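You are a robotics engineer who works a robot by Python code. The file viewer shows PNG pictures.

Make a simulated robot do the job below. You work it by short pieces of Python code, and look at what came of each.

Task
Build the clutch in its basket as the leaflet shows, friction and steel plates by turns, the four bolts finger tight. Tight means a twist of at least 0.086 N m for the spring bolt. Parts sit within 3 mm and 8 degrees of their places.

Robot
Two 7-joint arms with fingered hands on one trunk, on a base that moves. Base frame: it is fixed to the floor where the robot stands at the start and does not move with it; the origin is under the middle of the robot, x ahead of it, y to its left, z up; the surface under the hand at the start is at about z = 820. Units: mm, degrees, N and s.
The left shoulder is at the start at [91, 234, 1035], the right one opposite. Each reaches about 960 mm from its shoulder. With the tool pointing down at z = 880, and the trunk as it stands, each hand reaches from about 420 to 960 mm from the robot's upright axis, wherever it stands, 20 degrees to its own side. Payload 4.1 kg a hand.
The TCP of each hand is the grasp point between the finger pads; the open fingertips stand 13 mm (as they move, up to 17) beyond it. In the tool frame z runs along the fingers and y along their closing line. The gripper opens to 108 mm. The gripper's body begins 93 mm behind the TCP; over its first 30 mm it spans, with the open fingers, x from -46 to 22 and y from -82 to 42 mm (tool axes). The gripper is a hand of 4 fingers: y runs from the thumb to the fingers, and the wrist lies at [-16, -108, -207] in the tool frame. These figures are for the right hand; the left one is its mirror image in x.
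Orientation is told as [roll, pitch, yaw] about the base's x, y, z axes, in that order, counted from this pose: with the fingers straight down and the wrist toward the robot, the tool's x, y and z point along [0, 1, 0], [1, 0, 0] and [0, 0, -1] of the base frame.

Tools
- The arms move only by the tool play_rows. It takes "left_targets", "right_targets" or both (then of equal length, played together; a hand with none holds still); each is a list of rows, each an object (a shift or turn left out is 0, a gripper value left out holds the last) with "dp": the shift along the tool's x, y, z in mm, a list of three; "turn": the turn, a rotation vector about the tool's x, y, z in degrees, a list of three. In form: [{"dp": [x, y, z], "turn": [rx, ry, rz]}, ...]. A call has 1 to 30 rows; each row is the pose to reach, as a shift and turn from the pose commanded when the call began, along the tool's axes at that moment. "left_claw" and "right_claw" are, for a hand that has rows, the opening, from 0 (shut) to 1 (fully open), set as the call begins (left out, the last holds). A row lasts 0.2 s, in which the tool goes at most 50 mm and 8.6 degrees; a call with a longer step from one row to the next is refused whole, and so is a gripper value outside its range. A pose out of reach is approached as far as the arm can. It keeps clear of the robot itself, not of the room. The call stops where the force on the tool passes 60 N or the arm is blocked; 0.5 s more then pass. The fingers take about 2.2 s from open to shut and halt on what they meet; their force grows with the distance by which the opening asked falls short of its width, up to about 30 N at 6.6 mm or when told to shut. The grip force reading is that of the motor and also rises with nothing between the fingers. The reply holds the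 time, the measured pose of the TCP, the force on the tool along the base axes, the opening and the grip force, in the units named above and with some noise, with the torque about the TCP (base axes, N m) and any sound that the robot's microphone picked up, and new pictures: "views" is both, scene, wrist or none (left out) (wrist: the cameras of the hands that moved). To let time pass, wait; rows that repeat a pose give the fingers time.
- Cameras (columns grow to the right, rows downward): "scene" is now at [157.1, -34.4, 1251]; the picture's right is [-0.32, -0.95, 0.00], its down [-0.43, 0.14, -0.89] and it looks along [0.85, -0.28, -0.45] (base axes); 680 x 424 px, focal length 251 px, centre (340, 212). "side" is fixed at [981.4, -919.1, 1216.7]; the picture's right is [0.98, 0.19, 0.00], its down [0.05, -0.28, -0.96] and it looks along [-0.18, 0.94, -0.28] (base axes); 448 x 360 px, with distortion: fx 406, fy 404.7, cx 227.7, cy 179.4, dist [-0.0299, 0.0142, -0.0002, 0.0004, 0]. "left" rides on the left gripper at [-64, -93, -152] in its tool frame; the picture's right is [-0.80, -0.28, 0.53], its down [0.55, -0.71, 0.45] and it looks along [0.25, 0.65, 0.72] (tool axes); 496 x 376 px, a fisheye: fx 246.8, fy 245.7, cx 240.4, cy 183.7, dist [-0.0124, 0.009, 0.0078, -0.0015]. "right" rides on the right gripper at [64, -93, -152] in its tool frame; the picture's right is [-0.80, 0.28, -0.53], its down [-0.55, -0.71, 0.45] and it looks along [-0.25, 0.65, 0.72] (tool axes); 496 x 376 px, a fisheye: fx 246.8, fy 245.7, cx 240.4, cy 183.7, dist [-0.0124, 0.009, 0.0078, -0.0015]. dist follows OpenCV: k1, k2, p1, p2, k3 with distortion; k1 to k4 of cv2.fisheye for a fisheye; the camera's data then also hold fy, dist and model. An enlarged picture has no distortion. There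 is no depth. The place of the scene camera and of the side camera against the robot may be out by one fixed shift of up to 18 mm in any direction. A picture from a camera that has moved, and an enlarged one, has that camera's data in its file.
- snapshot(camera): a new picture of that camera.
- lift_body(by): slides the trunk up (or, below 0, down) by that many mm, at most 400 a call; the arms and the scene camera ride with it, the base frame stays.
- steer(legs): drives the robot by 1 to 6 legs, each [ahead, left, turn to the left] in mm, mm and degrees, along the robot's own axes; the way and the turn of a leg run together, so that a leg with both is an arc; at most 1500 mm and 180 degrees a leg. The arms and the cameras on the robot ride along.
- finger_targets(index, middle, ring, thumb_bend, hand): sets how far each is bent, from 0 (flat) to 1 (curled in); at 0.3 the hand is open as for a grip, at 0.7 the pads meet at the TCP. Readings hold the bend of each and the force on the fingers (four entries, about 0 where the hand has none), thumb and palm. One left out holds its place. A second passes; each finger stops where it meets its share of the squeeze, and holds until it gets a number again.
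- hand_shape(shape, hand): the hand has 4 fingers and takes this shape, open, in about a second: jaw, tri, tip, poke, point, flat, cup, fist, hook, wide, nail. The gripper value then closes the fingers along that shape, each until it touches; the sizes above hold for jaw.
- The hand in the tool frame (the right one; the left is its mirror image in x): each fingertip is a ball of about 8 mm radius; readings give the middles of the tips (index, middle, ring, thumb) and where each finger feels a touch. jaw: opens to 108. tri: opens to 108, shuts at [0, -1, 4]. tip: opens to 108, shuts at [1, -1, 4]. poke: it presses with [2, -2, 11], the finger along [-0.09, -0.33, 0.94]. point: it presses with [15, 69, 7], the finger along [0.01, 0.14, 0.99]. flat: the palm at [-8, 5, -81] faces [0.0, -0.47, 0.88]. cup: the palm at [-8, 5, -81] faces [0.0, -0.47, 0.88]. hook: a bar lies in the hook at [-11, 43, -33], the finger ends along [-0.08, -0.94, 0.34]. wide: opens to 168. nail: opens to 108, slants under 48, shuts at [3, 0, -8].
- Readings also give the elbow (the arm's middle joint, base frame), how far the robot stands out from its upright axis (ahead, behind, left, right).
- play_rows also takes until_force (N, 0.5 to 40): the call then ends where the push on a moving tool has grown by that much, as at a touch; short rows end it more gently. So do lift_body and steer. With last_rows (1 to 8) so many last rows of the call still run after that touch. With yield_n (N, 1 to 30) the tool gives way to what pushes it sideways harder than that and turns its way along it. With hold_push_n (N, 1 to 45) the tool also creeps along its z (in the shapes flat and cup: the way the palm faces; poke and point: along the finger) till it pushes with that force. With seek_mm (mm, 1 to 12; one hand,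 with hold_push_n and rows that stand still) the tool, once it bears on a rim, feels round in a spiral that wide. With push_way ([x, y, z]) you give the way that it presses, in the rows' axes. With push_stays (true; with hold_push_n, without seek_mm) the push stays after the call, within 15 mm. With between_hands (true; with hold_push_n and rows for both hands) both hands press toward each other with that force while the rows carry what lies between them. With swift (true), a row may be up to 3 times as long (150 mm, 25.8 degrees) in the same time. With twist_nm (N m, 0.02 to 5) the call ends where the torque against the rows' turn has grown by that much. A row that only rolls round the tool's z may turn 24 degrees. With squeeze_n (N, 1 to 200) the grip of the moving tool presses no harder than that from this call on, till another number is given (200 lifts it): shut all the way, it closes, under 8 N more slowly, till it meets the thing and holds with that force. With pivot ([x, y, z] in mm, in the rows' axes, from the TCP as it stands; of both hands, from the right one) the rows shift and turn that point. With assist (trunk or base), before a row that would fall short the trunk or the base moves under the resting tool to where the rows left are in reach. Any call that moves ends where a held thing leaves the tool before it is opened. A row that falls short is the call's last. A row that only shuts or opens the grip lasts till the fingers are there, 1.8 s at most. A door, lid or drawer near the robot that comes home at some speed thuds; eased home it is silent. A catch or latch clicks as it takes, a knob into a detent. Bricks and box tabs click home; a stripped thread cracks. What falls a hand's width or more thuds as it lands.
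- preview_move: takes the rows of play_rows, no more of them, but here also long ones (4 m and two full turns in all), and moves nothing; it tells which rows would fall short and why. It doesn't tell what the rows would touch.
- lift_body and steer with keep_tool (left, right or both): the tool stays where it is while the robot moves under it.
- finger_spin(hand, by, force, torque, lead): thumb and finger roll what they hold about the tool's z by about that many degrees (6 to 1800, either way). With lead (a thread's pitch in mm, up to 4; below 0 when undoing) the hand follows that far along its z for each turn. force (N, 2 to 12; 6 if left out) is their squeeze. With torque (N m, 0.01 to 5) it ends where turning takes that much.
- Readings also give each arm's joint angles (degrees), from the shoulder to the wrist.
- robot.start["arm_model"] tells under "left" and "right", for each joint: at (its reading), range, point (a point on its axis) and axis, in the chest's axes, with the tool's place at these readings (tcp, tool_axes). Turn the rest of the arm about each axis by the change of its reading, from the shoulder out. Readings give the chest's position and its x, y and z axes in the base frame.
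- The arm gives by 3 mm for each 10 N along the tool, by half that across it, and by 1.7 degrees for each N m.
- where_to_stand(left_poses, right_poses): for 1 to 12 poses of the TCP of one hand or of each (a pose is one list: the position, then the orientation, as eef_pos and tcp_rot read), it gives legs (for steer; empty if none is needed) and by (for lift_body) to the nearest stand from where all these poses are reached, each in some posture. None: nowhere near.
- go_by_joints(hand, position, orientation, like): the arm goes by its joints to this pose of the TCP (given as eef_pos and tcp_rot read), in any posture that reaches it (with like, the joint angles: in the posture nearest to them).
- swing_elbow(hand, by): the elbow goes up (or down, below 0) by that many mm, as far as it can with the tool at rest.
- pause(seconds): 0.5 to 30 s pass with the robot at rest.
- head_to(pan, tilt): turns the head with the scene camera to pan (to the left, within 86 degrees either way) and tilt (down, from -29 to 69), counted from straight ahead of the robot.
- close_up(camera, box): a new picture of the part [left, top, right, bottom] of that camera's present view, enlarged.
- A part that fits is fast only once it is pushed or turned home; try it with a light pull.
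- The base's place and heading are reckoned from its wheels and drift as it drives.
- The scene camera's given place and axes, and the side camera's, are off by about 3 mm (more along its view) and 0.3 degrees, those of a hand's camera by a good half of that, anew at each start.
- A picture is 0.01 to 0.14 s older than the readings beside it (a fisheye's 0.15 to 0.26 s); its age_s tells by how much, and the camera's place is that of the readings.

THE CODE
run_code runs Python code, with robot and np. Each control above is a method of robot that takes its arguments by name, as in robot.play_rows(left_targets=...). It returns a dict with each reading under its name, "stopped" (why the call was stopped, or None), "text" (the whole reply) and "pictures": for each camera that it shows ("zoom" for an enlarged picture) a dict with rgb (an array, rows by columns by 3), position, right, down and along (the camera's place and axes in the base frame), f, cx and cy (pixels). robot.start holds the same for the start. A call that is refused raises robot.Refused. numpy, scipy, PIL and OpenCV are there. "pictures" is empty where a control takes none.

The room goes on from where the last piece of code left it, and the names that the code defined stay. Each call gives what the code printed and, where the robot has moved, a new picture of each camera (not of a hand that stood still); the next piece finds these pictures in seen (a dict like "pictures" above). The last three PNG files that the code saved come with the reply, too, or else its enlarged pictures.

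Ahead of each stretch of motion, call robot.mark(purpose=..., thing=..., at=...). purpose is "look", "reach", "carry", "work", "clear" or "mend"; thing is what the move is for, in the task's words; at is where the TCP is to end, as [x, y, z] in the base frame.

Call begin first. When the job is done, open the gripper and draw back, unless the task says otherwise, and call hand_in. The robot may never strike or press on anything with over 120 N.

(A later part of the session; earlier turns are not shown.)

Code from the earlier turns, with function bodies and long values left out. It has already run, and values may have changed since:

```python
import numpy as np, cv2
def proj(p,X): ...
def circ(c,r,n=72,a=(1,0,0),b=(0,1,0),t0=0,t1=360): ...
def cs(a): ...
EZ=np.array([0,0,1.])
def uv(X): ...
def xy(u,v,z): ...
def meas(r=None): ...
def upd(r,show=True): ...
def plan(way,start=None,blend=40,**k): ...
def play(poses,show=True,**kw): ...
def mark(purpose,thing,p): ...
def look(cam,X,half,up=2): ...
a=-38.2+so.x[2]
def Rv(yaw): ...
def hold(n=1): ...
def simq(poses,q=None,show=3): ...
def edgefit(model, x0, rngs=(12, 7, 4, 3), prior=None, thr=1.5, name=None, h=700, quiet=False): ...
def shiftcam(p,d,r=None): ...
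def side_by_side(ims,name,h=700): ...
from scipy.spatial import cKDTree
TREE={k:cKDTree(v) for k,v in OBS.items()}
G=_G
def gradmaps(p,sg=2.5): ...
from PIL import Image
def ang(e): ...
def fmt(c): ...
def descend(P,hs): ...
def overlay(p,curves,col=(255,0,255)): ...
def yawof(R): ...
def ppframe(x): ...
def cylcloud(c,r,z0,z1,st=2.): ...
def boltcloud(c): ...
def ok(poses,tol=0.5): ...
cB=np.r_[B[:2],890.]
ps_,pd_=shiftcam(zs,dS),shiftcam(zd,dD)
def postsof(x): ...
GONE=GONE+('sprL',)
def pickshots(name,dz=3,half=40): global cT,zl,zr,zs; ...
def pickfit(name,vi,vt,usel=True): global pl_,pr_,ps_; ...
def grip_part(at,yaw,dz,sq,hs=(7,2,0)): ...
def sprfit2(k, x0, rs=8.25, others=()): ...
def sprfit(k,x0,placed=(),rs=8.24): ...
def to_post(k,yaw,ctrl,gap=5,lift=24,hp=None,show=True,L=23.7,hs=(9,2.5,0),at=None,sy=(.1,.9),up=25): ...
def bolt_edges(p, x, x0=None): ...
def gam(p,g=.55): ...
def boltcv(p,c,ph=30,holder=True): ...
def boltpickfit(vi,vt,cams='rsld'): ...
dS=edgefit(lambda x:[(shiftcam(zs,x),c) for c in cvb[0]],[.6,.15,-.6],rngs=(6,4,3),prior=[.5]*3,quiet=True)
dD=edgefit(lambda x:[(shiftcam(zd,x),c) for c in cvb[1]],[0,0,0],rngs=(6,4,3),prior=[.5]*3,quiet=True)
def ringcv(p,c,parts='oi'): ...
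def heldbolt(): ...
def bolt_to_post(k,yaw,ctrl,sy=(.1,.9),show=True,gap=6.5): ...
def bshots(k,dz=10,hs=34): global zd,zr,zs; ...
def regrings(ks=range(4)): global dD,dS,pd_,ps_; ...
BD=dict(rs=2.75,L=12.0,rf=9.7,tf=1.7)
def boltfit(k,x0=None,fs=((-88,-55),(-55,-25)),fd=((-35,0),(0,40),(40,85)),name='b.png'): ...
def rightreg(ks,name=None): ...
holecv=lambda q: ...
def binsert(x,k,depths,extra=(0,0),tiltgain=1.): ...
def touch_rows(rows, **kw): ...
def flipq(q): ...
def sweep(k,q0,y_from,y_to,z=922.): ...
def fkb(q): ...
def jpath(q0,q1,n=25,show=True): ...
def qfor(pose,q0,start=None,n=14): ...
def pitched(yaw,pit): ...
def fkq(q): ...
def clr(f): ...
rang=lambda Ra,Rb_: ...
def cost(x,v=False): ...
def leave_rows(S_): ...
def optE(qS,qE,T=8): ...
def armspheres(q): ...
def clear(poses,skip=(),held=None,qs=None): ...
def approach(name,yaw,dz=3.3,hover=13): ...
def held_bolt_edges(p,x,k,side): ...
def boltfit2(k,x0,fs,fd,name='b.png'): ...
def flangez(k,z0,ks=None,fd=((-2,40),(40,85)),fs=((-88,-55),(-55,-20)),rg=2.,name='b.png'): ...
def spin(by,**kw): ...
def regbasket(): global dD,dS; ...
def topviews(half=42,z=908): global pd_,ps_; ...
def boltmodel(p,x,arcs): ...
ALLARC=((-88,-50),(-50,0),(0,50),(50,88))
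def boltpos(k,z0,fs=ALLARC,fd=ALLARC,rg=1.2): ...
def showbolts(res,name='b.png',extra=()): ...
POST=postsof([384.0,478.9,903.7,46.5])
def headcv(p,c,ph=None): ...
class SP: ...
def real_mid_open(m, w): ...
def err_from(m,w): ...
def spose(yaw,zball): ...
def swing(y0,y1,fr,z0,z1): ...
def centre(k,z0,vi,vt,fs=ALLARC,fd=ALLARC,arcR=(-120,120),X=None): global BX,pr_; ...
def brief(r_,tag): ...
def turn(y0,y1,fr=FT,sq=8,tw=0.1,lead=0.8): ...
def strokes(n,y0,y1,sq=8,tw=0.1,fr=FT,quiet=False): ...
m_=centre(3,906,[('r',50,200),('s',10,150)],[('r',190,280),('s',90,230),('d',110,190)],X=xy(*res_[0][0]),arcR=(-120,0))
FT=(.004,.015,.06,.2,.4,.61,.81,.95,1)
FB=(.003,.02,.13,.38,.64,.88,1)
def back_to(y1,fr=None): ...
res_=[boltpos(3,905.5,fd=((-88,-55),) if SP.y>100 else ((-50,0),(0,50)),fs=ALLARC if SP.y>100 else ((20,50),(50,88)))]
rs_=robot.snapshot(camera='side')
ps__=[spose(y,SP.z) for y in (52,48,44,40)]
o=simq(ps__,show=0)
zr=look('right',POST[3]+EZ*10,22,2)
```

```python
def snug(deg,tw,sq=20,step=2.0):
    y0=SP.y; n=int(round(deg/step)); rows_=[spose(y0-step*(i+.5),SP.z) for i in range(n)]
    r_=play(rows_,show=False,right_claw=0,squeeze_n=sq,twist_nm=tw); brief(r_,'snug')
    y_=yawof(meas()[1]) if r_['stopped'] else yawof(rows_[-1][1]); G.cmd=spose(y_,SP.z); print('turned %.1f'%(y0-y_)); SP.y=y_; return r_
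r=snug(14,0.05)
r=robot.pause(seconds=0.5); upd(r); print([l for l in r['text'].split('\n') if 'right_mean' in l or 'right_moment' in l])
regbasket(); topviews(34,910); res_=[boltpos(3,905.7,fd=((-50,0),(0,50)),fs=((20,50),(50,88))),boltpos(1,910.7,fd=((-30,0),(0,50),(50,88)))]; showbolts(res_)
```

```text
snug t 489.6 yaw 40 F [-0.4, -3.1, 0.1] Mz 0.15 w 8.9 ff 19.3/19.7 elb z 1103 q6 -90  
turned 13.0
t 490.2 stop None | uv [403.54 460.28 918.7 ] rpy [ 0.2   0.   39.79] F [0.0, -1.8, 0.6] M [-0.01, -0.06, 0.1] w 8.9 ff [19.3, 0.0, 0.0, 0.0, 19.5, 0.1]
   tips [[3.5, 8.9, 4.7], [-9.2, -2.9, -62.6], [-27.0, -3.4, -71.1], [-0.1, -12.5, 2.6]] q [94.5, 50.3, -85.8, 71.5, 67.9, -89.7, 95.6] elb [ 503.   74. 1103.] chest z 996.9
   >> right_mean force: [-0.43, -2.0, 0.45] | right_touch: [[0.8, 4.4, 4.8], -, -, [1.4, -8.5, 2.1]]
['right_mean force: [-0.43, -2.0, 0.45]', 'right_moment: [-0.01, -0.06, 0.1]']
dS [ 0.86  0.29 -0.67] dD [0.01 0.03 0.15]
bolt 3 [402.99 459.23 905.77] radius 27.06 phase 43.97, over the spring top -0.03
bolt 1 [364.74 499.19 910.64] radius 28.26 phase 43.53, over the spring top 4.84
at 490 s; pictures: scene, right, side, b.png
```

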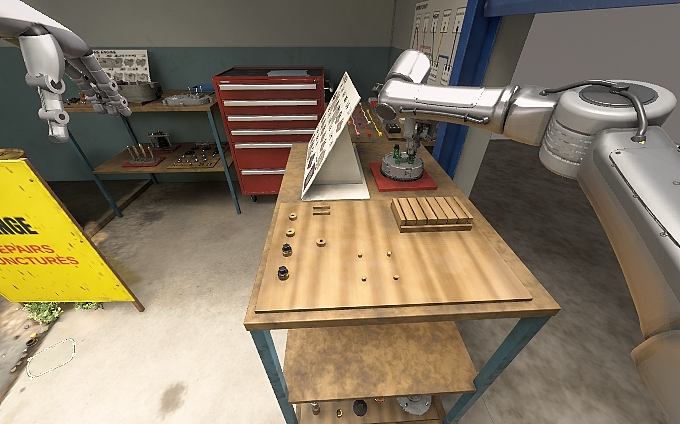

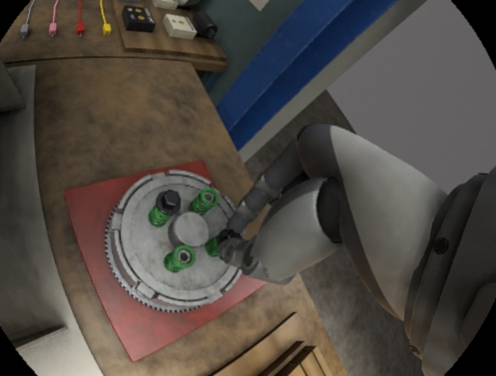

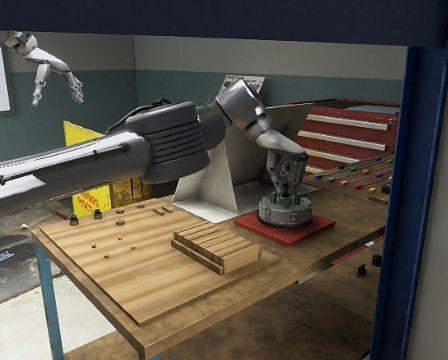

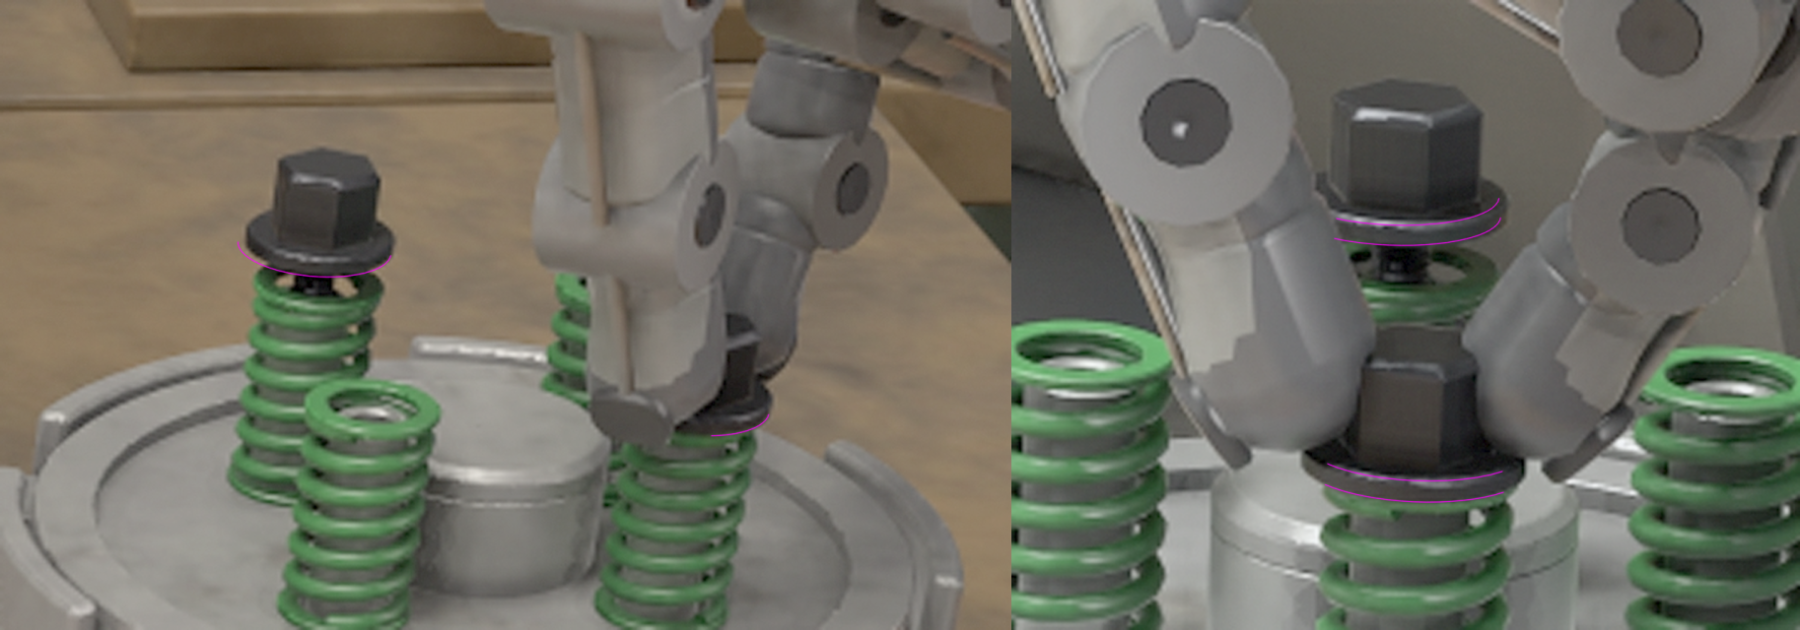

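```python
SP.axis=xy(403.2,459.3,905.8); SP.z=905.77+7.5
r=back_to(108,fr=(.004,.03,.22,.55,.85,1))
def tighten(tw=0.16,deg=48,sq=20):
    y0=SP.y; ds=np.r_[.2,.6,1.6,np.arange(4.5,deg+.1,3.3)]; rows_=[spose(y0-d,SP.z) for d in ds]
    r_=play(rows_,show=False,right_claw=0,squeeze_n=sq,twist_nm=tw); brief(r_,'tighten')
    y_=yawof(meas()[1]) if r_['stopped'] else yawof(rows_[-1][1]); G.cmd=spose(y_,SP.z); print('turned %.1f'%(y0-y_)); SP.y=y_; return r_
r=tighten()
regbasket(); topviews(34,910); res_=[boltpos(3,905.7,fd=((0,50),(50,88)),fs=((-88,-50),)),boltpos(1,910.7,fd=((-88,-50),))]; showbolts(res_)
```

```text
back t 491.9 yaw 108 F [0.4, 0.6, 0.1] Mz -0.01 w 18.3 ff 0.1/0.1 elb z 1090 q6 -58  
!! off 7.2
tighten t 496.6 yaw 60 F [4.6, -12.2, 7.8] Mz 0.11 w 5.9 ff 21.7/19.2 elb z 1102 q6 -78  
turned 47.4
dS [ 0.71  0.14 -0.81] dD [ 0.06 -0.02  0.03]
bolt 3 [404.35 461.5  904.51] radius 26.49 phase 49.51, over the spring top -1.29
bolt 1 [364.65 496.35 910.83] radius 26.34 phase 47.92, over the spring top 5.03
at 497 s; pictures: scene, right, side, b.png
```

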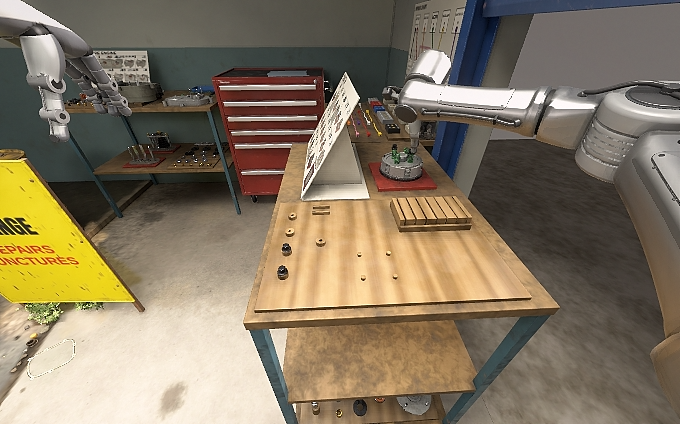

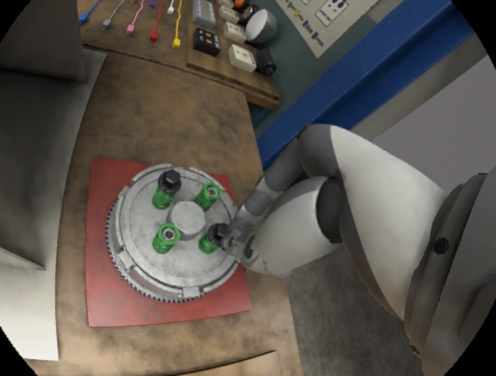

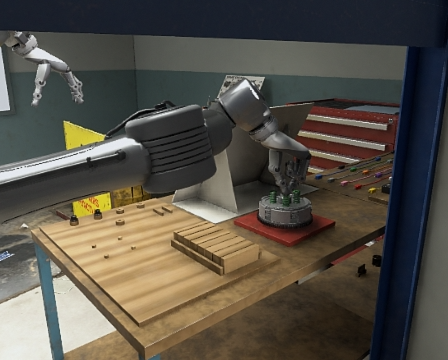

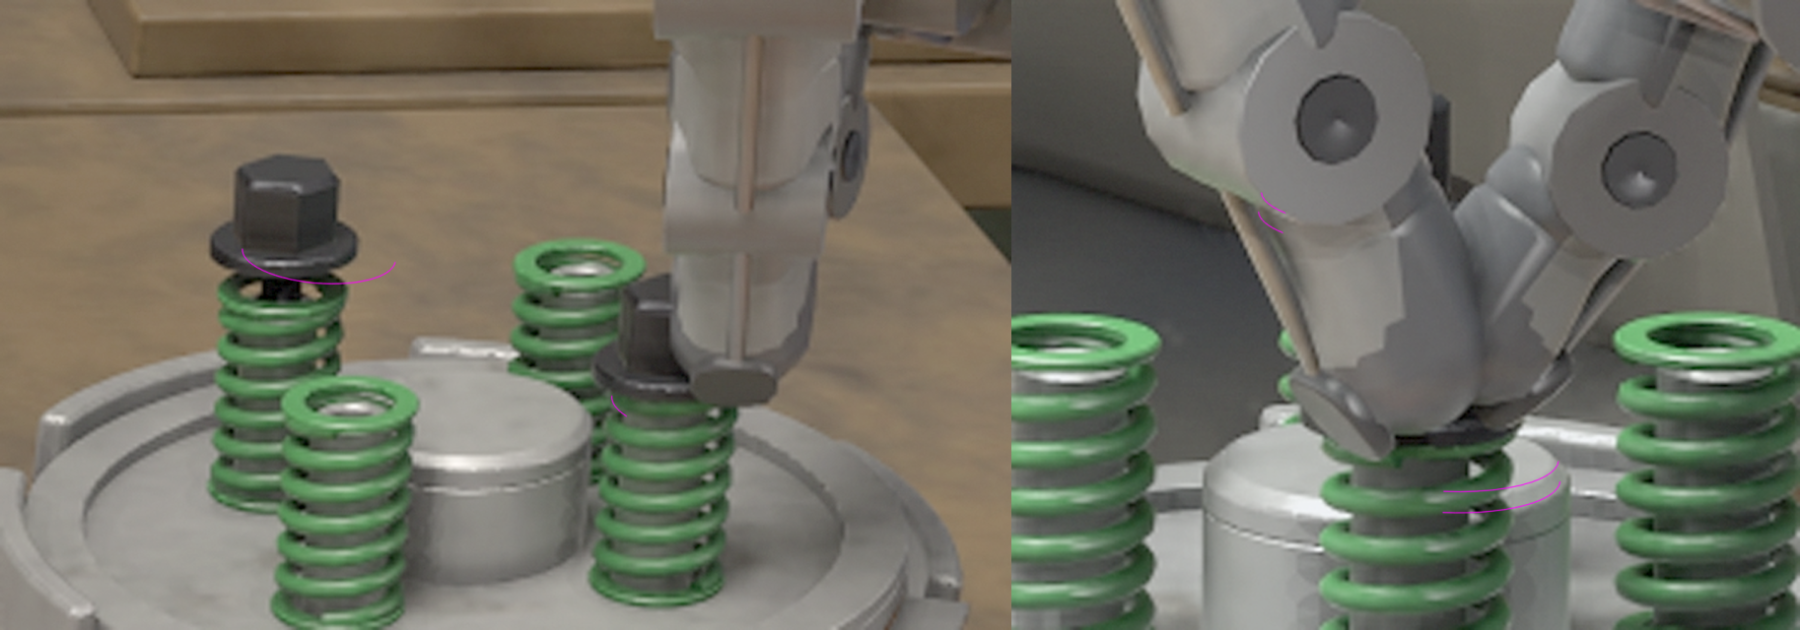

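```python
print('\n'.join(l for l in r['text'].split('\n') if not l.startswith('left')))
print('measured',uv(meas()[0]).round(2),'commanded',uv(G.cmd[0]).round(2))
side_by_side([gam(look('scene',cB,75,2),.7)['rgb'],gam(look('side',cB,72,2.5),.7)['rgb']],'a.png',620)
zr=look('right',POST[3]+EZ*10,30,2); Image.fromarray(gam(zr,.7)['rgb']).resize((640,640)).save('b.png')
```

```text
t: 496.6
right_eef_pos: [954.7, -20.9, 921.6]
right_tcp_rot: [0.1, -0.5, 23.3]
right_contact_force: [4.6, -12.2, 7.8]
right_moment: [-0.11, 0.02, 0.11]
right_grip_width: 5.9
right_finger_force: 20.5
right_shape: tip
right_bend: [0.72, 1.0, 1.0, 0.69]
right_finger forces: [21.7, 0.0, 0.0, 0.0, 19.2, 0.0]
right_fingertips: [[2.6, 2.1, 1.4], [-8.4, -2.6, -63.2], [-26.8, -5.2, -69.6], [2.5, -5.6, 1.8]]
right_touch: [[4.5, 0.7, 5.8], -, -, [4.3, -6.1, 6.2]]
right_joint angles: [93.0, 56.8, -84.4, 78.9, 67.1, -78.0, 79.8]
right_elbow: [820.9, -419.9, 1101.8]
right joints allow a turn about the tool's z of: [60.0, -90.0]
trunk travel left (down, up): [-504.0, 436.0]
robot x, y, heading: [232.1, -535.9, 57.8]
stands out: [862.0, 289.0, 608.0, 518.0]
chest position: [238.1, -533.6, 996.0]
chest axes: [[0.5305, 0.8477, -0.0023], [-0.8477, 0.5305, 0.0009], [0.002, 0.0015, 1.0]]
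head pan, tilt: [-8.1, 36.0]
measured [409.04 458.79 921.6 ] commanded [403.37 460.63 917.59]
at 497 s; pictures: a.png, b.png
```

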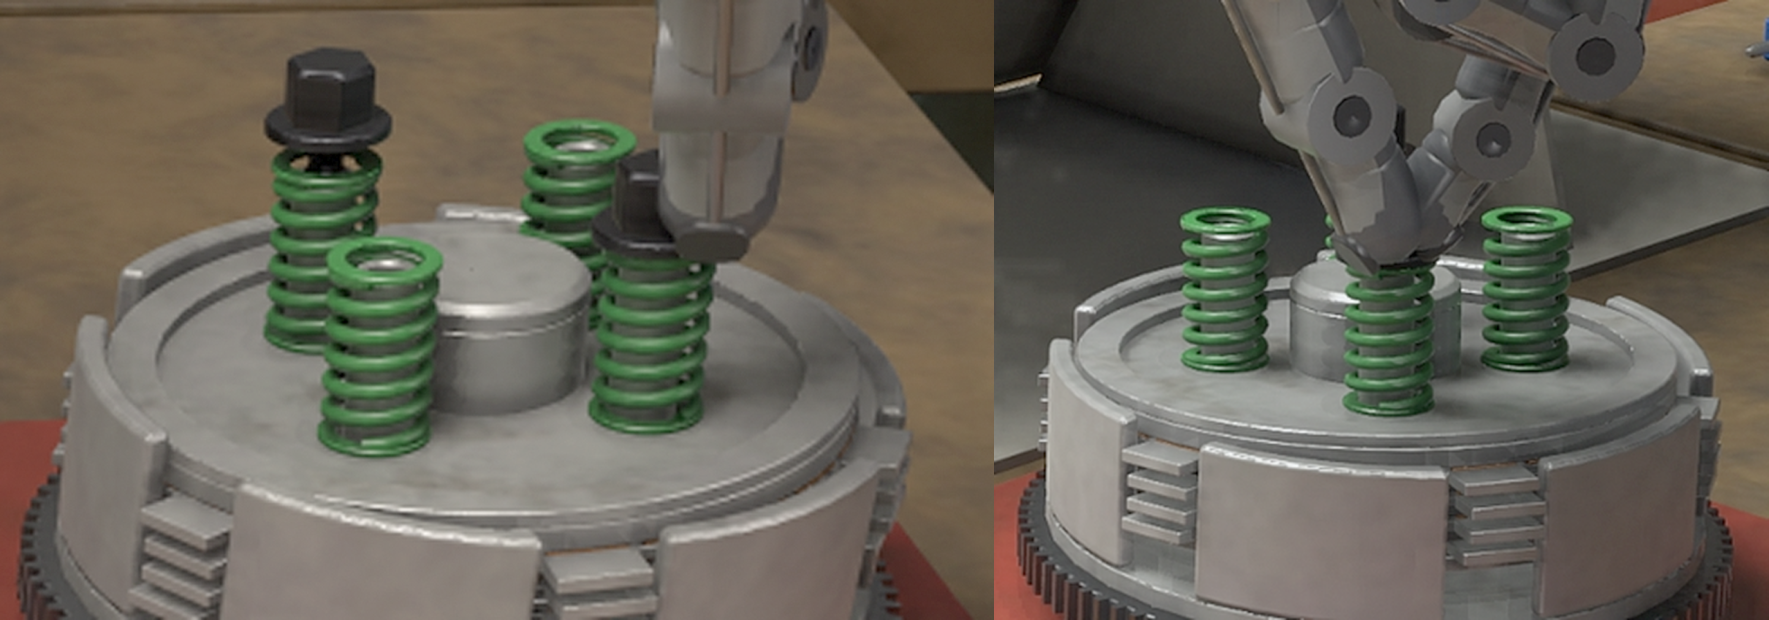

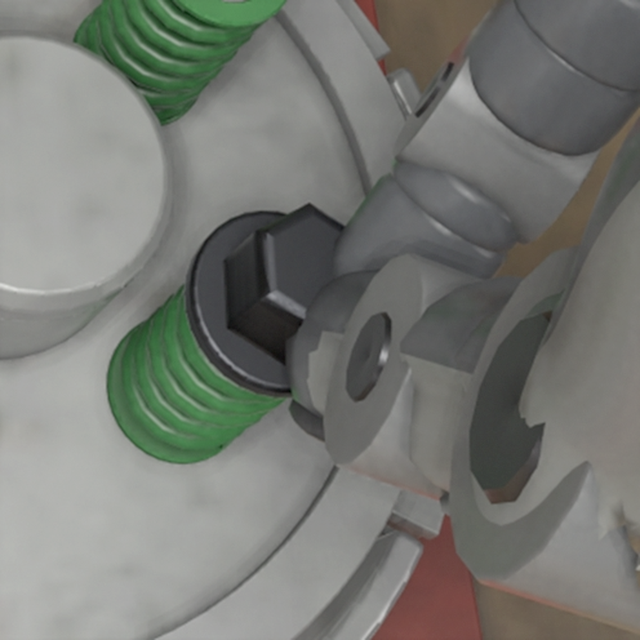

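```python
mark('mend','spring bolt',G.cmd[0])
cmd_=G.cmd
r=play(hold(3),right_claw=0.2)
print('measured',uv(meas()[0]).round(2),'commanded',uv(cmd_[0]).round(2)); print([l for l in r['text'].split('\n') if 'sound' in l or 'heard' in l or 'micro' in l])
side_by_side([gam(look('scene',cB,75,2),.7)['rgb'],gam(look('side',cB,72,2.5),.7)['rgb']],'a.png',620)
```

```text
!! off 7.5
t 499.3 stop None | uv [409.18 457.77 921.3 ] rpy [-0.1  -0.4  59.99] F [0.0, 0.1, -1.4] M [-0.03, 0.05, 0.02] w 18.6 ff [0.0, 0.0, 0.0, 0.0, 0.0, 0.0]
   tips [[0.0, 18.3, 4.8], [-9.7, -4.1, -50.9], [-26.3, -7.7, -59.9], [-0.9, -20.3, 4.1]] q [93.1, 57.2, -84.3, 79.3, 67.2, -78.3, 79.8] elb [ 547.   55. 1106.] chest z 995.4
   >> right_mean force: [-0.21, -0.91, -0.15] | right joints allow a turn about the tool's z of: [60.0, -90.0]
measured [409.18 457.77 921.3 ] commanded [403.37 460.63 917.59]
[]
at 499 s; pictures: scene, right, side, a.png
```

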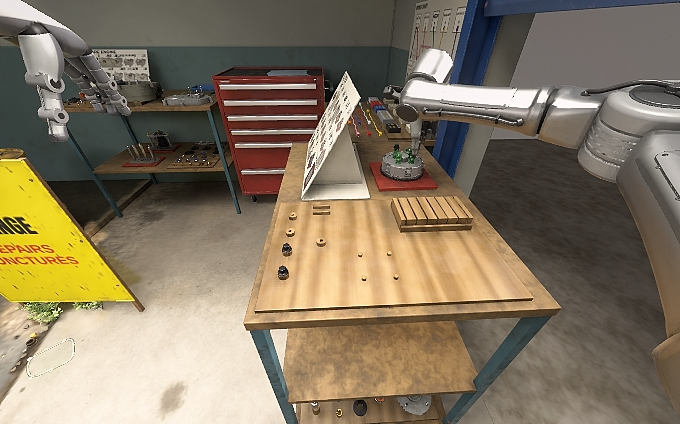

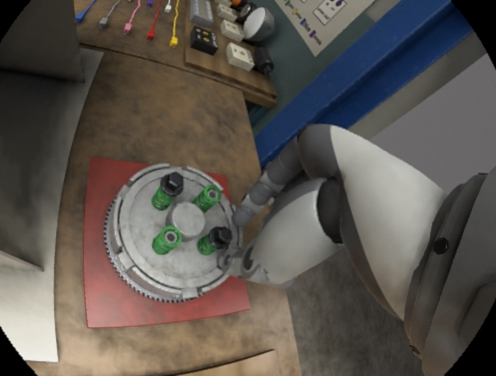

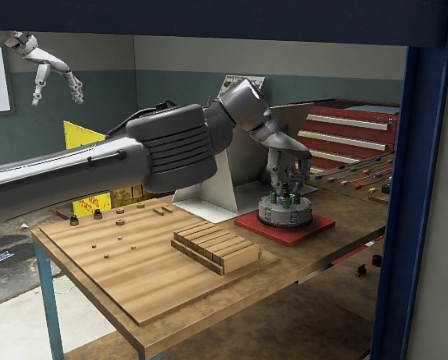

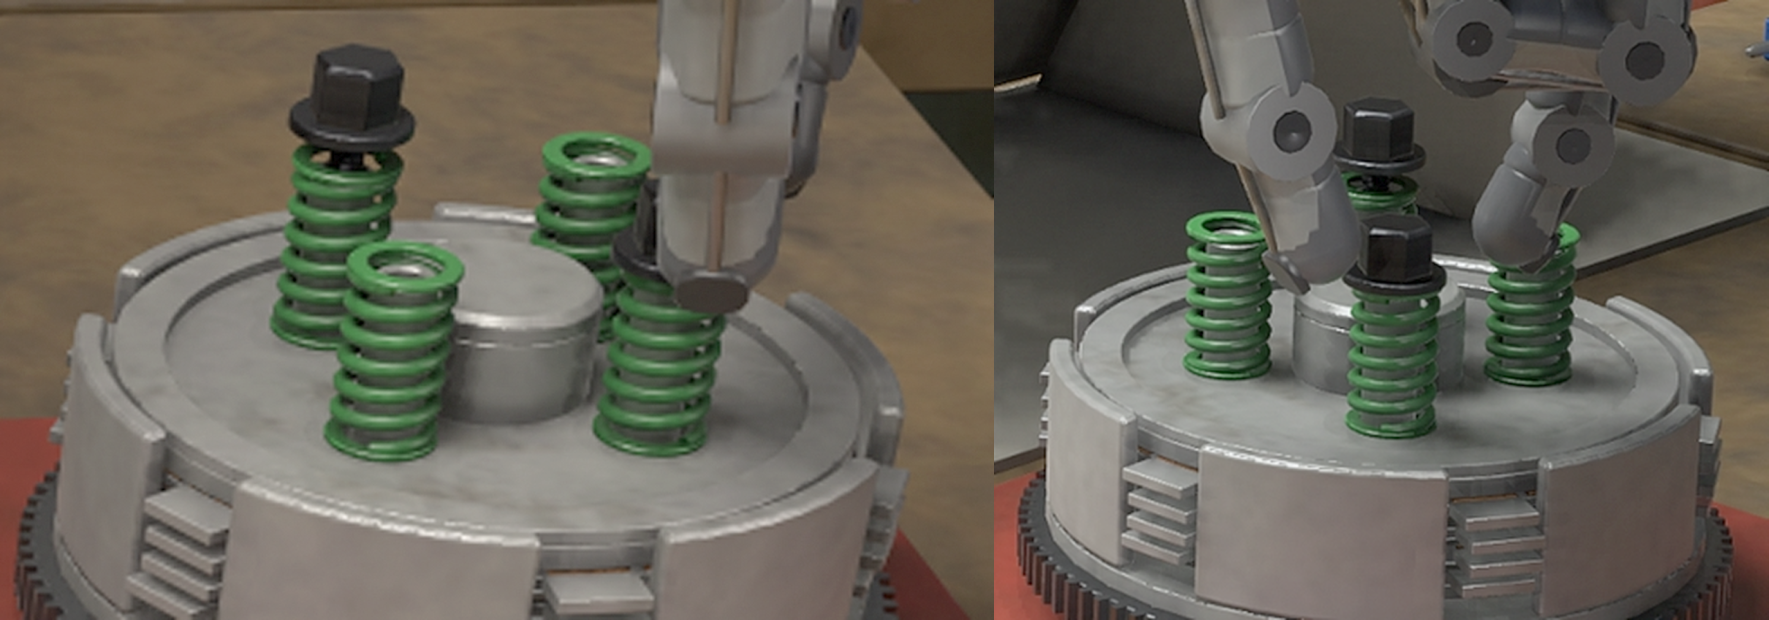

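```python
G.cmd=meas(); regbasket()
p1_,p2_=shiftcam(look('scene',cB,72,2),dS),shiftcam(look('side',cB,70,2.5),dD)
def ppm_(x): 
    out=[]
    for p in (p1_,p2_):
        c,e1,e2,n=ppframe(np.r_[x[:3],0,x[3:5]]); A0=ang(p['position']-c)
        out+=[(p,circ(c+n*5.8,47.8,6,e1,e2,A0+t,A0+t+15)) for t in list(range(-120,120,15))]
    return out
xq_=edgefit(ppm_,[384,478,874.5,0,0],rngs=(8,5,3),name='a.png')
BD['rf']=9.55; topviews(34,910)
res_=[boltpos(3,905.7,fd=((-50,0),(0,50),(50,88)),fs=((-88,-60),),rg=2),boltpos(1,910.7,fd=((-30,0),(0,50),(50,88)),rg=2.5)]; showbolts(res_)
```

```text
dS [ 0.75  0.12 -0.82] dD [0.04 0.03 0.15]
fit [384.19 478.55 874.55   0.04   0.19] med 0.44 n 155
bolt 3 [404.36 458.73 905.89] radius 28.37 phase 45.27, over the spring top 0.09
bolt 1 [364.62 498.5  910.73] radius 27.85 phase 44.68, over the spring top 4.93
at 499 s; pictures: a.png, b.png
```

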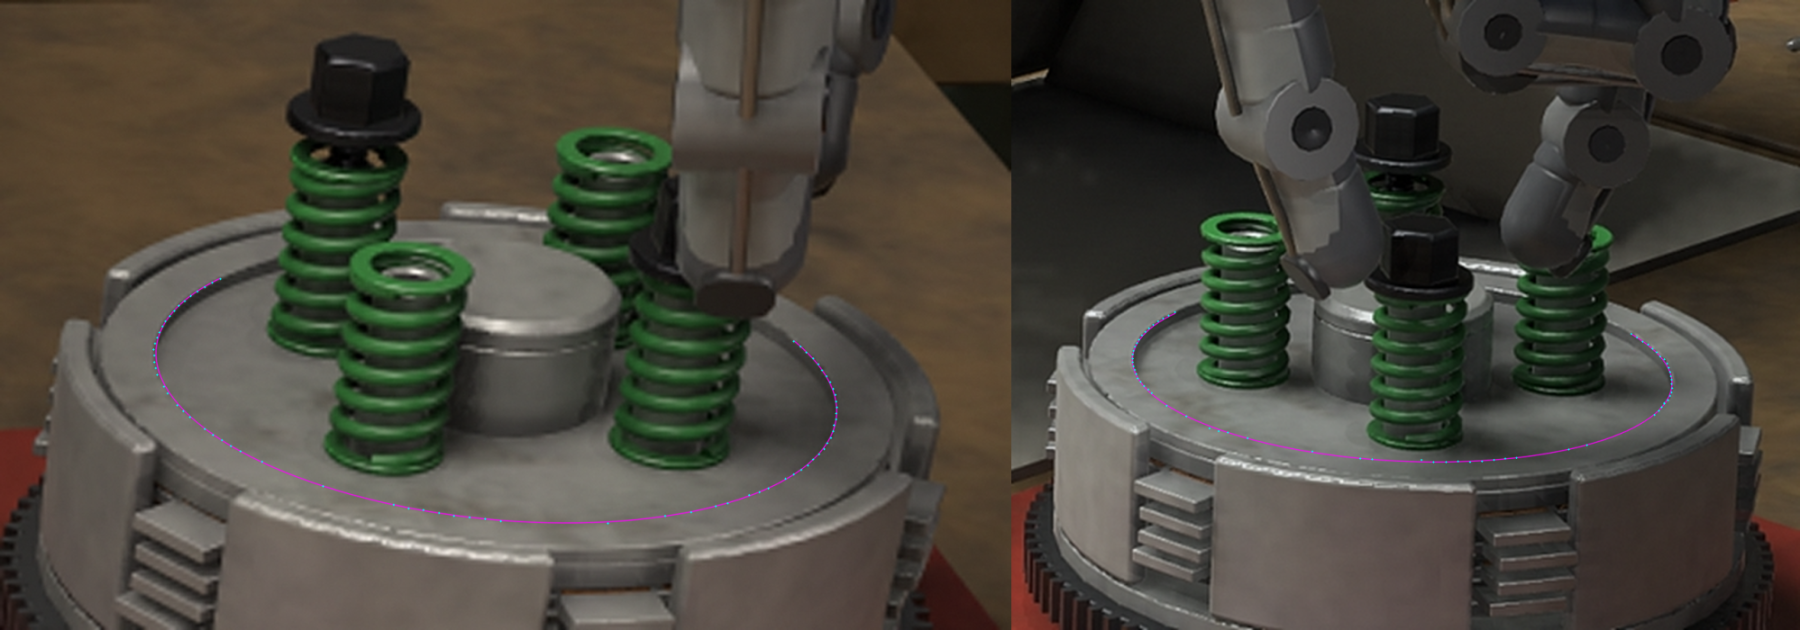

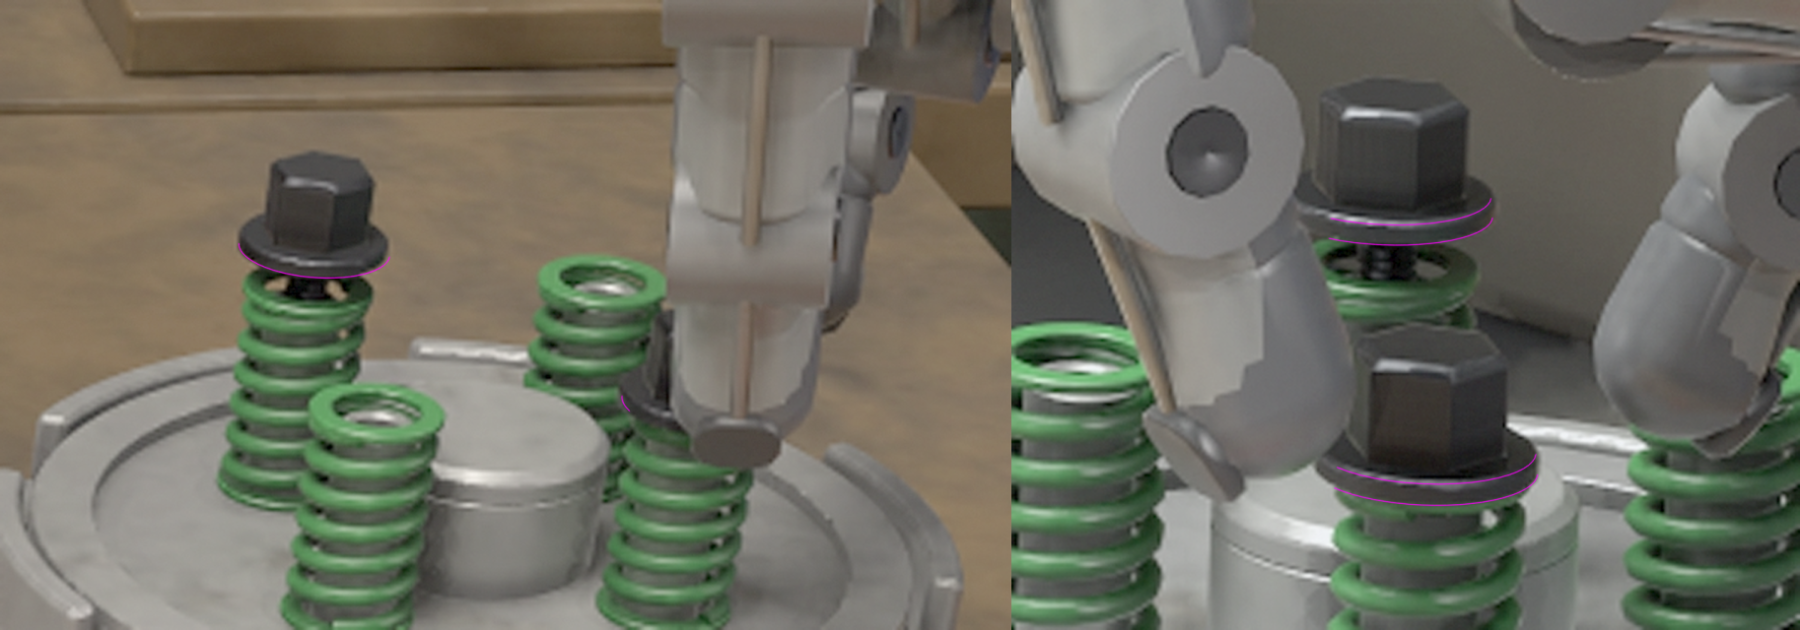

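```python
POST=postsof([384.45,478.6,903.7,45.0]); print([uv(q).round(1) for q in POST])
def hexphase(p,c,show=None):
    # c: middle of the head's top; returns the heading of a flat, by the head's upright edges and outline
    gx,gy=gradmaps(p,2.); A0=ang(p['position']-c); best=[]
    for ph in np.arange(0,60,.5):
        s_=0
        for j in range(6):
            d=(ph+30+60*j-A0+180)%360-180
            if abs(d)<75:
                v=c+6.75*cs(a+ph+30+60*j); q=np.round(proj(p,np.array([v-EZ*h for h in np.linspace(1.8,7.5,9)]))).astype(int); s_+=abs(gx[q[:,1],q[:,0]].sum(1).mean())*(1 if abs(d)<55 else .3)
        best.append((s_,ph))
    return max(best)[1]
def hexlines(p,c,ph):
    A0=ang(p['position']-c); return [np.array([v,v-EZ*9]) for j in range(6) for v in [c+6.75*cs(a+ph+30+60*j)] if abs((ph+30+60*j-A0+180)%360-180)<110]
X1=xy(*res_[1][0]); X3=xy(*res_[0][0]); ph1=hexphase(pd_,X1+EZ*10.8); ph3=hexphase(pd_,X3+EZ*10.8); print(ph1,ph3)
Image.fromarray(overlay(pd_,hexlines(pd_,X1+EZ*10.8,ph1)+hexlines(pd_,X3+EZ*10.8,ph3))).resize((700,562)).save('a.png')
TREE['post3']=cKDTree(np.vstack([cylcloud(POST[3],8.3,878,906),boltcloud(np.r_[POST[3][:2],916.8])]))
SP.axis=X1.copy(); SP.z=X1[2]+7.5; SP.e={40:np.array([.3,-.8,0]),142:np.array([-.8,-.5,0])}
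y1_=60+ph1; T_=spose(y1_,SP.z); q_=G.cmd[0]
poses=plan([(q_+EZ*12,G.cmd[1]),(q_*.5+T_[0]*.5+EZ*22,Rv(88)),(T_[0]+EZ*15,Rv(y1_-3))],blend=8,v=25,w=8.4,acc=10,v0=5,v1=6)+descend(T_,(12.5,))
o=simq(poses,show=0); print(len(poses),[np.round(uv(p_[0])).astype(int).tolist() for p_ in poses],max(o_[3] for o_ in o),fmt(clear(poses,skip=GONE,qs=[o_[0] for o_ in o])))
for ys in (range(115,146,5),range(100,55,-5)):
    ps__=[spose(y,SP.z-3) for y in ys]; oo=simq(ps__,q=o[-1][0],show=0)
    print([(y,'X' if o_[3]>.3 else (int(o_[0][3]),{a_+'/'+b_[:4]:int(v[0]) for (a_,b_),v in clear([p_],skip=[s for s in TREE if s not in ('leaflet','door')],qs=[o_[0]]).items()})) for y,p_,o_ in zip(ys,ps__,oo)])
```

```text
[array([404.2, 498.4, 903.7]), array([364.7, 498.4, 903.7]), array([364.7, 458.8, 903.7]), array([404.2, 458.8, 903.7])]
4.5 58.0
10 [[409, 458, 930], [405, 462, 935], [399, 468, 938], [393, 474, 941], [386, 480, 943], [379, 486, 941], [373, 493, 939], [368, 497, 938], [365, 500, 937], [365, 500, 935]] 5.9923618443767926e-05 {'ha/leaflet': (9.9, 8), 'ha/basket': (15.2, 0), 'ha/post0': (22.8, 2), 'ha/post1': (0.5, 9), 'ha/post2': (25.5, 6), 'ha/post3': (1.2, 0), 'ha/boss': (27.3, 0), 'ar/leaflet': (0.4, 8)}
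[(115, (56, {})), (120, (53, {})), (125, (49, {})), (130, (43, {})), (135, (35, {})), (140, 'X'), (145, 'X')]
[(100, (63, {})), (95, (64, {})), (90, (65, {})), (85, (65, {'hand/leaf': 33})), (80, (65, {'hand/leaf': 25, 'arm/leaf': 32})), (75, (65, {'hand/leaf': 16, 'arm/leaf': 25})), (70, (64, {'hand/leaf': 9, 'arm/leaf': 17})), (65, (63, {'hand/leaf': 2, 'arm/leaf': 9})), (60, (62, {'hand/leaf': -2, 'arm/leaf': 0}))]
at 499 s; pictures: a.png
```

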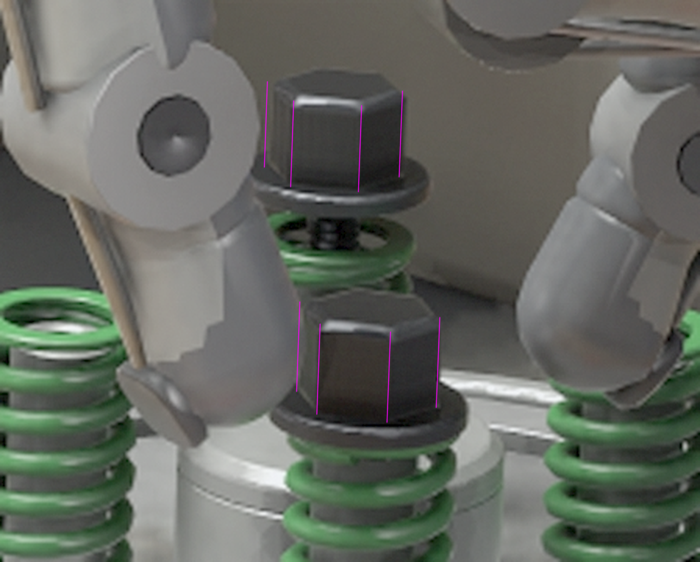

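```python
y1_=120+ph1; T_=spose(y1_,SP.z); q_=G.cmd[0]
poses=plan([(q_+EZ*13,Rv(66)),(q_*.5+T_[0]*.5+EZ*25,Rv(95)),(T_[0]+EZ*20,Rv(y1_-2))],blend=10,v=30,w=8.4,acc=10,v0=5,v1=8)+descend(T_,(12,4.5,1,0))
o=simq(poses,show=0); print(len(poses),[np.round(uv(p_[0])).astype(int).tolist() for p_ in poses],max(o_[3] for o_ in o),fmt(clear(poses[:-3],skip=GONE,qs=[o_[0] for o_ in o])))
mark('reach','spring bolt',T_[0])
r=play(ok(poses),right_claw=0.2); SP.y=y1_
regbasket(); topviews(34,912); zr=look('right',X1+EZ*4,34,2)
m_=centre(1,910.7,[('r',50,200),('s',20,170)],[('r',190,280),('s',100,220),('d',-20,50)],X=X1,arcR=(-120,0))
print(err_from(m_,G.r['right_grip_width']))
```

```text
14 [[409, 458, 927], [408, 459, 935], [403, 464, 938], [397, 470, 941], [390, 476, 945], [384, 482, 946], [378, 488, 945], [372, 494, 944], [367, 498, 943], [364, 501, 942], [364, 501, 934], [364, 501, 927], [364, 501, 923], [364, 501, 922]] 0.0001779295404899918 {'ha/basket': (12.0, 0), 'ha/post0': (21.8, 0), 'ha/post1': (0.1, 10), 'ha/post2': (27.2, 10), 'ha/post3': (-1.9, 0), 'ha/boss': (24.1, 0)}
t 502.6 stop None | uv [359.75 502.79 920.5 ] rpy [  0.6    0.   124.59] F [1.1, -1.4, 0.6] M [0.0, -0.01, -0.03] w 21.7 ff [0.0, 0.1, 0.0, 0.1, 1.1, 0.0]
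   tips [[0.0, 18.3, 4.8], [-9.7, -4.1, -50.9], [-26.3, -7.7, -59.9], [-1.4, -20.9, 2.9]] q [89.1, 47.6, -67.3, 50.7, 97.1, -63.8, -8.5] elb [ 496.   86. 1075.] chest z 996.9
   >> right_touch: [-, -, -, [-1.5, -14.1, 7.7]] | right joints allow a turn about the tool's z of: [100.0, -10.0]
dS [ 0.87  0.31 -0.66] dD [0.01 0.03 0.14]
gsearch [ 0.99 -2.25 -0.25  0.  ] next [ 0.96 -1.25 -0.75 -2.  ]
reg [-1.93 -0.37 -1.04] in cam axes [-2.21 -0.26 -0.01]
ball miss [np.float64(0.12), np.float64(0.12)] tool [ 5.94 18.12  2.56]
ball miss [np.float64(1.16), np.float64(0.34), np.float64(0.91)] tool [  2.07 -16.14   7.33]
middle in commanded tool axes [4.   0.99 4.94]
grip point on the bolt minus shut pinch (tool axes) [-3.84 -2.17 -1.14]
[-4.36  1.78 -1.14]
at 503 s; pictures: scene, right, side, a.png, b.png
```

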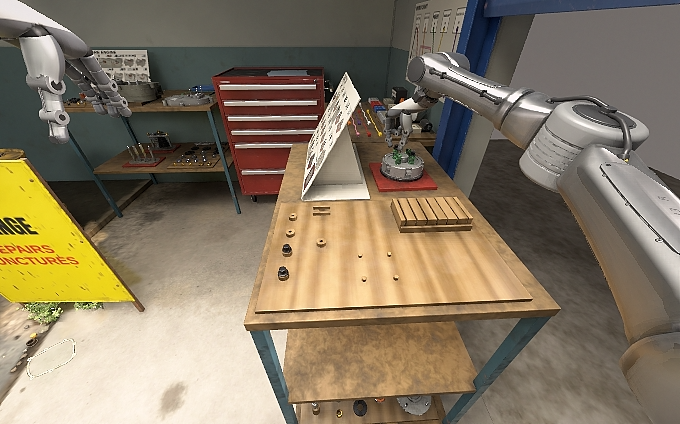

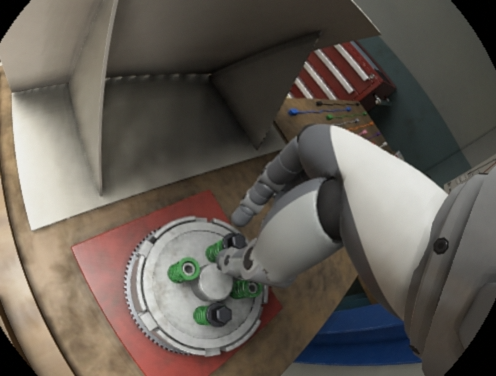

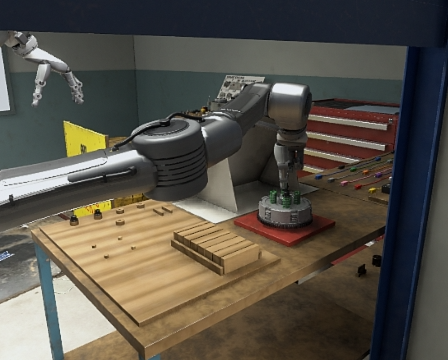

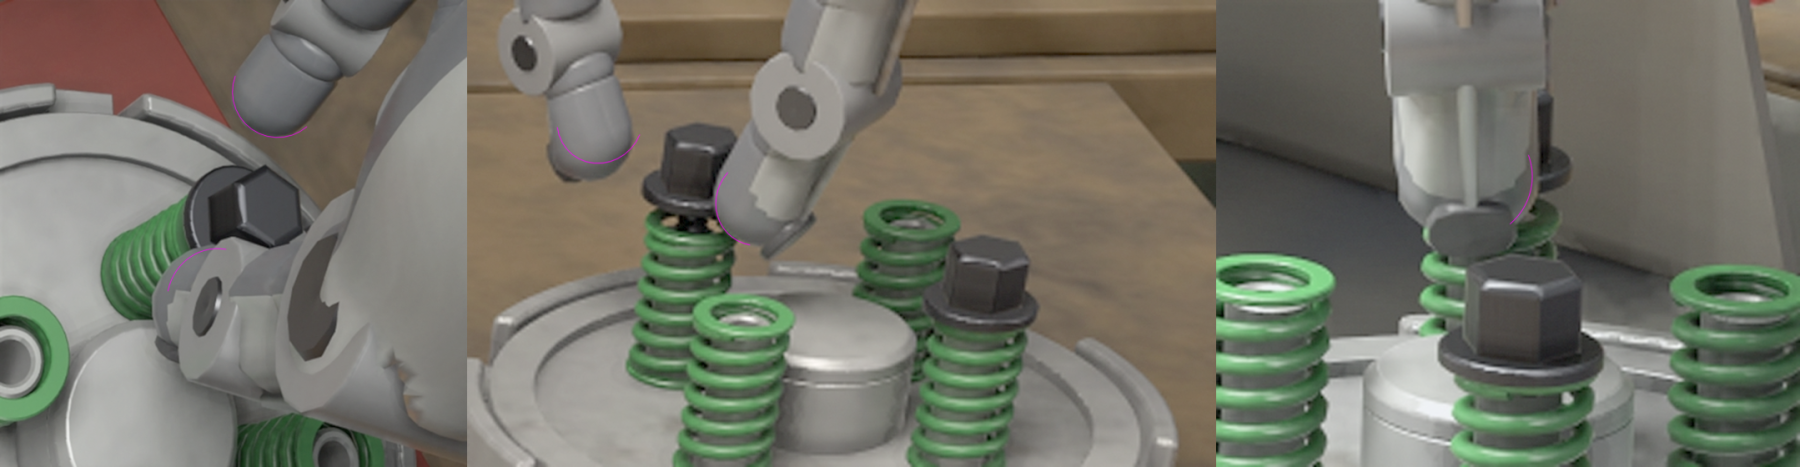

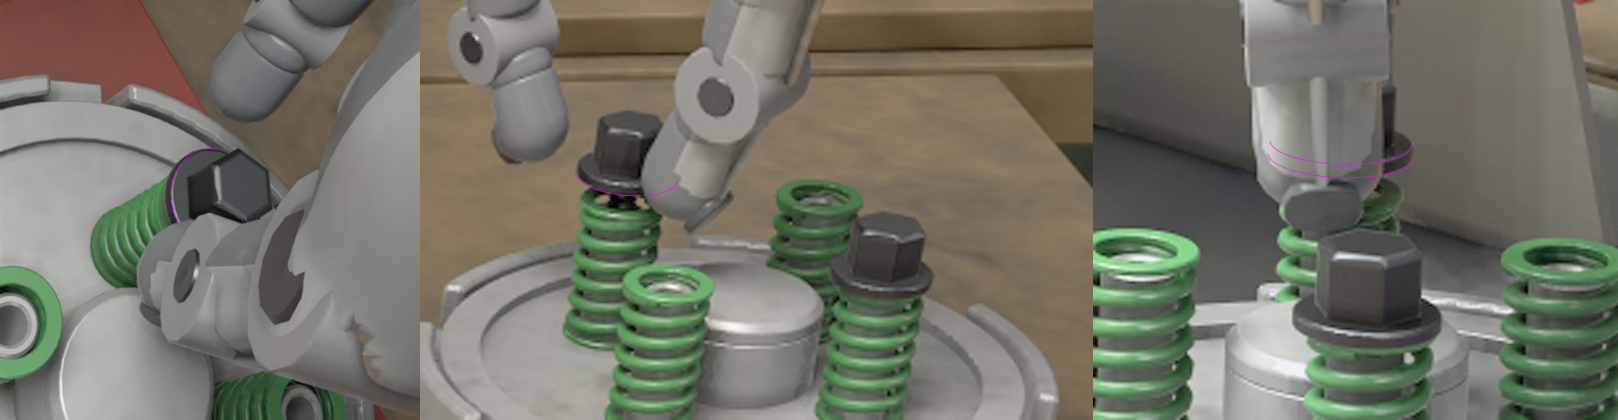

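```python
print(uv(G.cmd[0]).round(2)); G.cmd=(meas()[0],G.cmd[1])
m_=centre(1,910.7,[('r',50,200),('s',20,170)],[('r',190,280),('s',100,220),('d',120,200)],X=X1,arcR=(-120,0))
print(err_from(m_,G.r['right_grip_width']))
```

```text
[364.49 500.69 922.03]
gsearch [ 0.99 -2.25 -0.25  0.  ] next [ 0.96 -1.25 -0.75 -2.  ]
reg [-1.93 -0.37 -1.04] in cam axes [-2.21 -0.26 -0.01]
ball miss [np.float64(0.25), np.float64(0.25)] tool [ 1.2  17.58  6.62]
ball miss [np.float64(2.9), np.float64(0.86), np.float64(2.56)] tool [ -1.47 -18.47   5.08]
middle in commanded tool axes [-0.13 -0.44  5.85]
grip point on the bolt minus shut pinch (tool axes) [-2.43 -5.15 -3.58]
[-0.29  0.17 -2.05]
at 503 s; pictures: a.png, b.png
```

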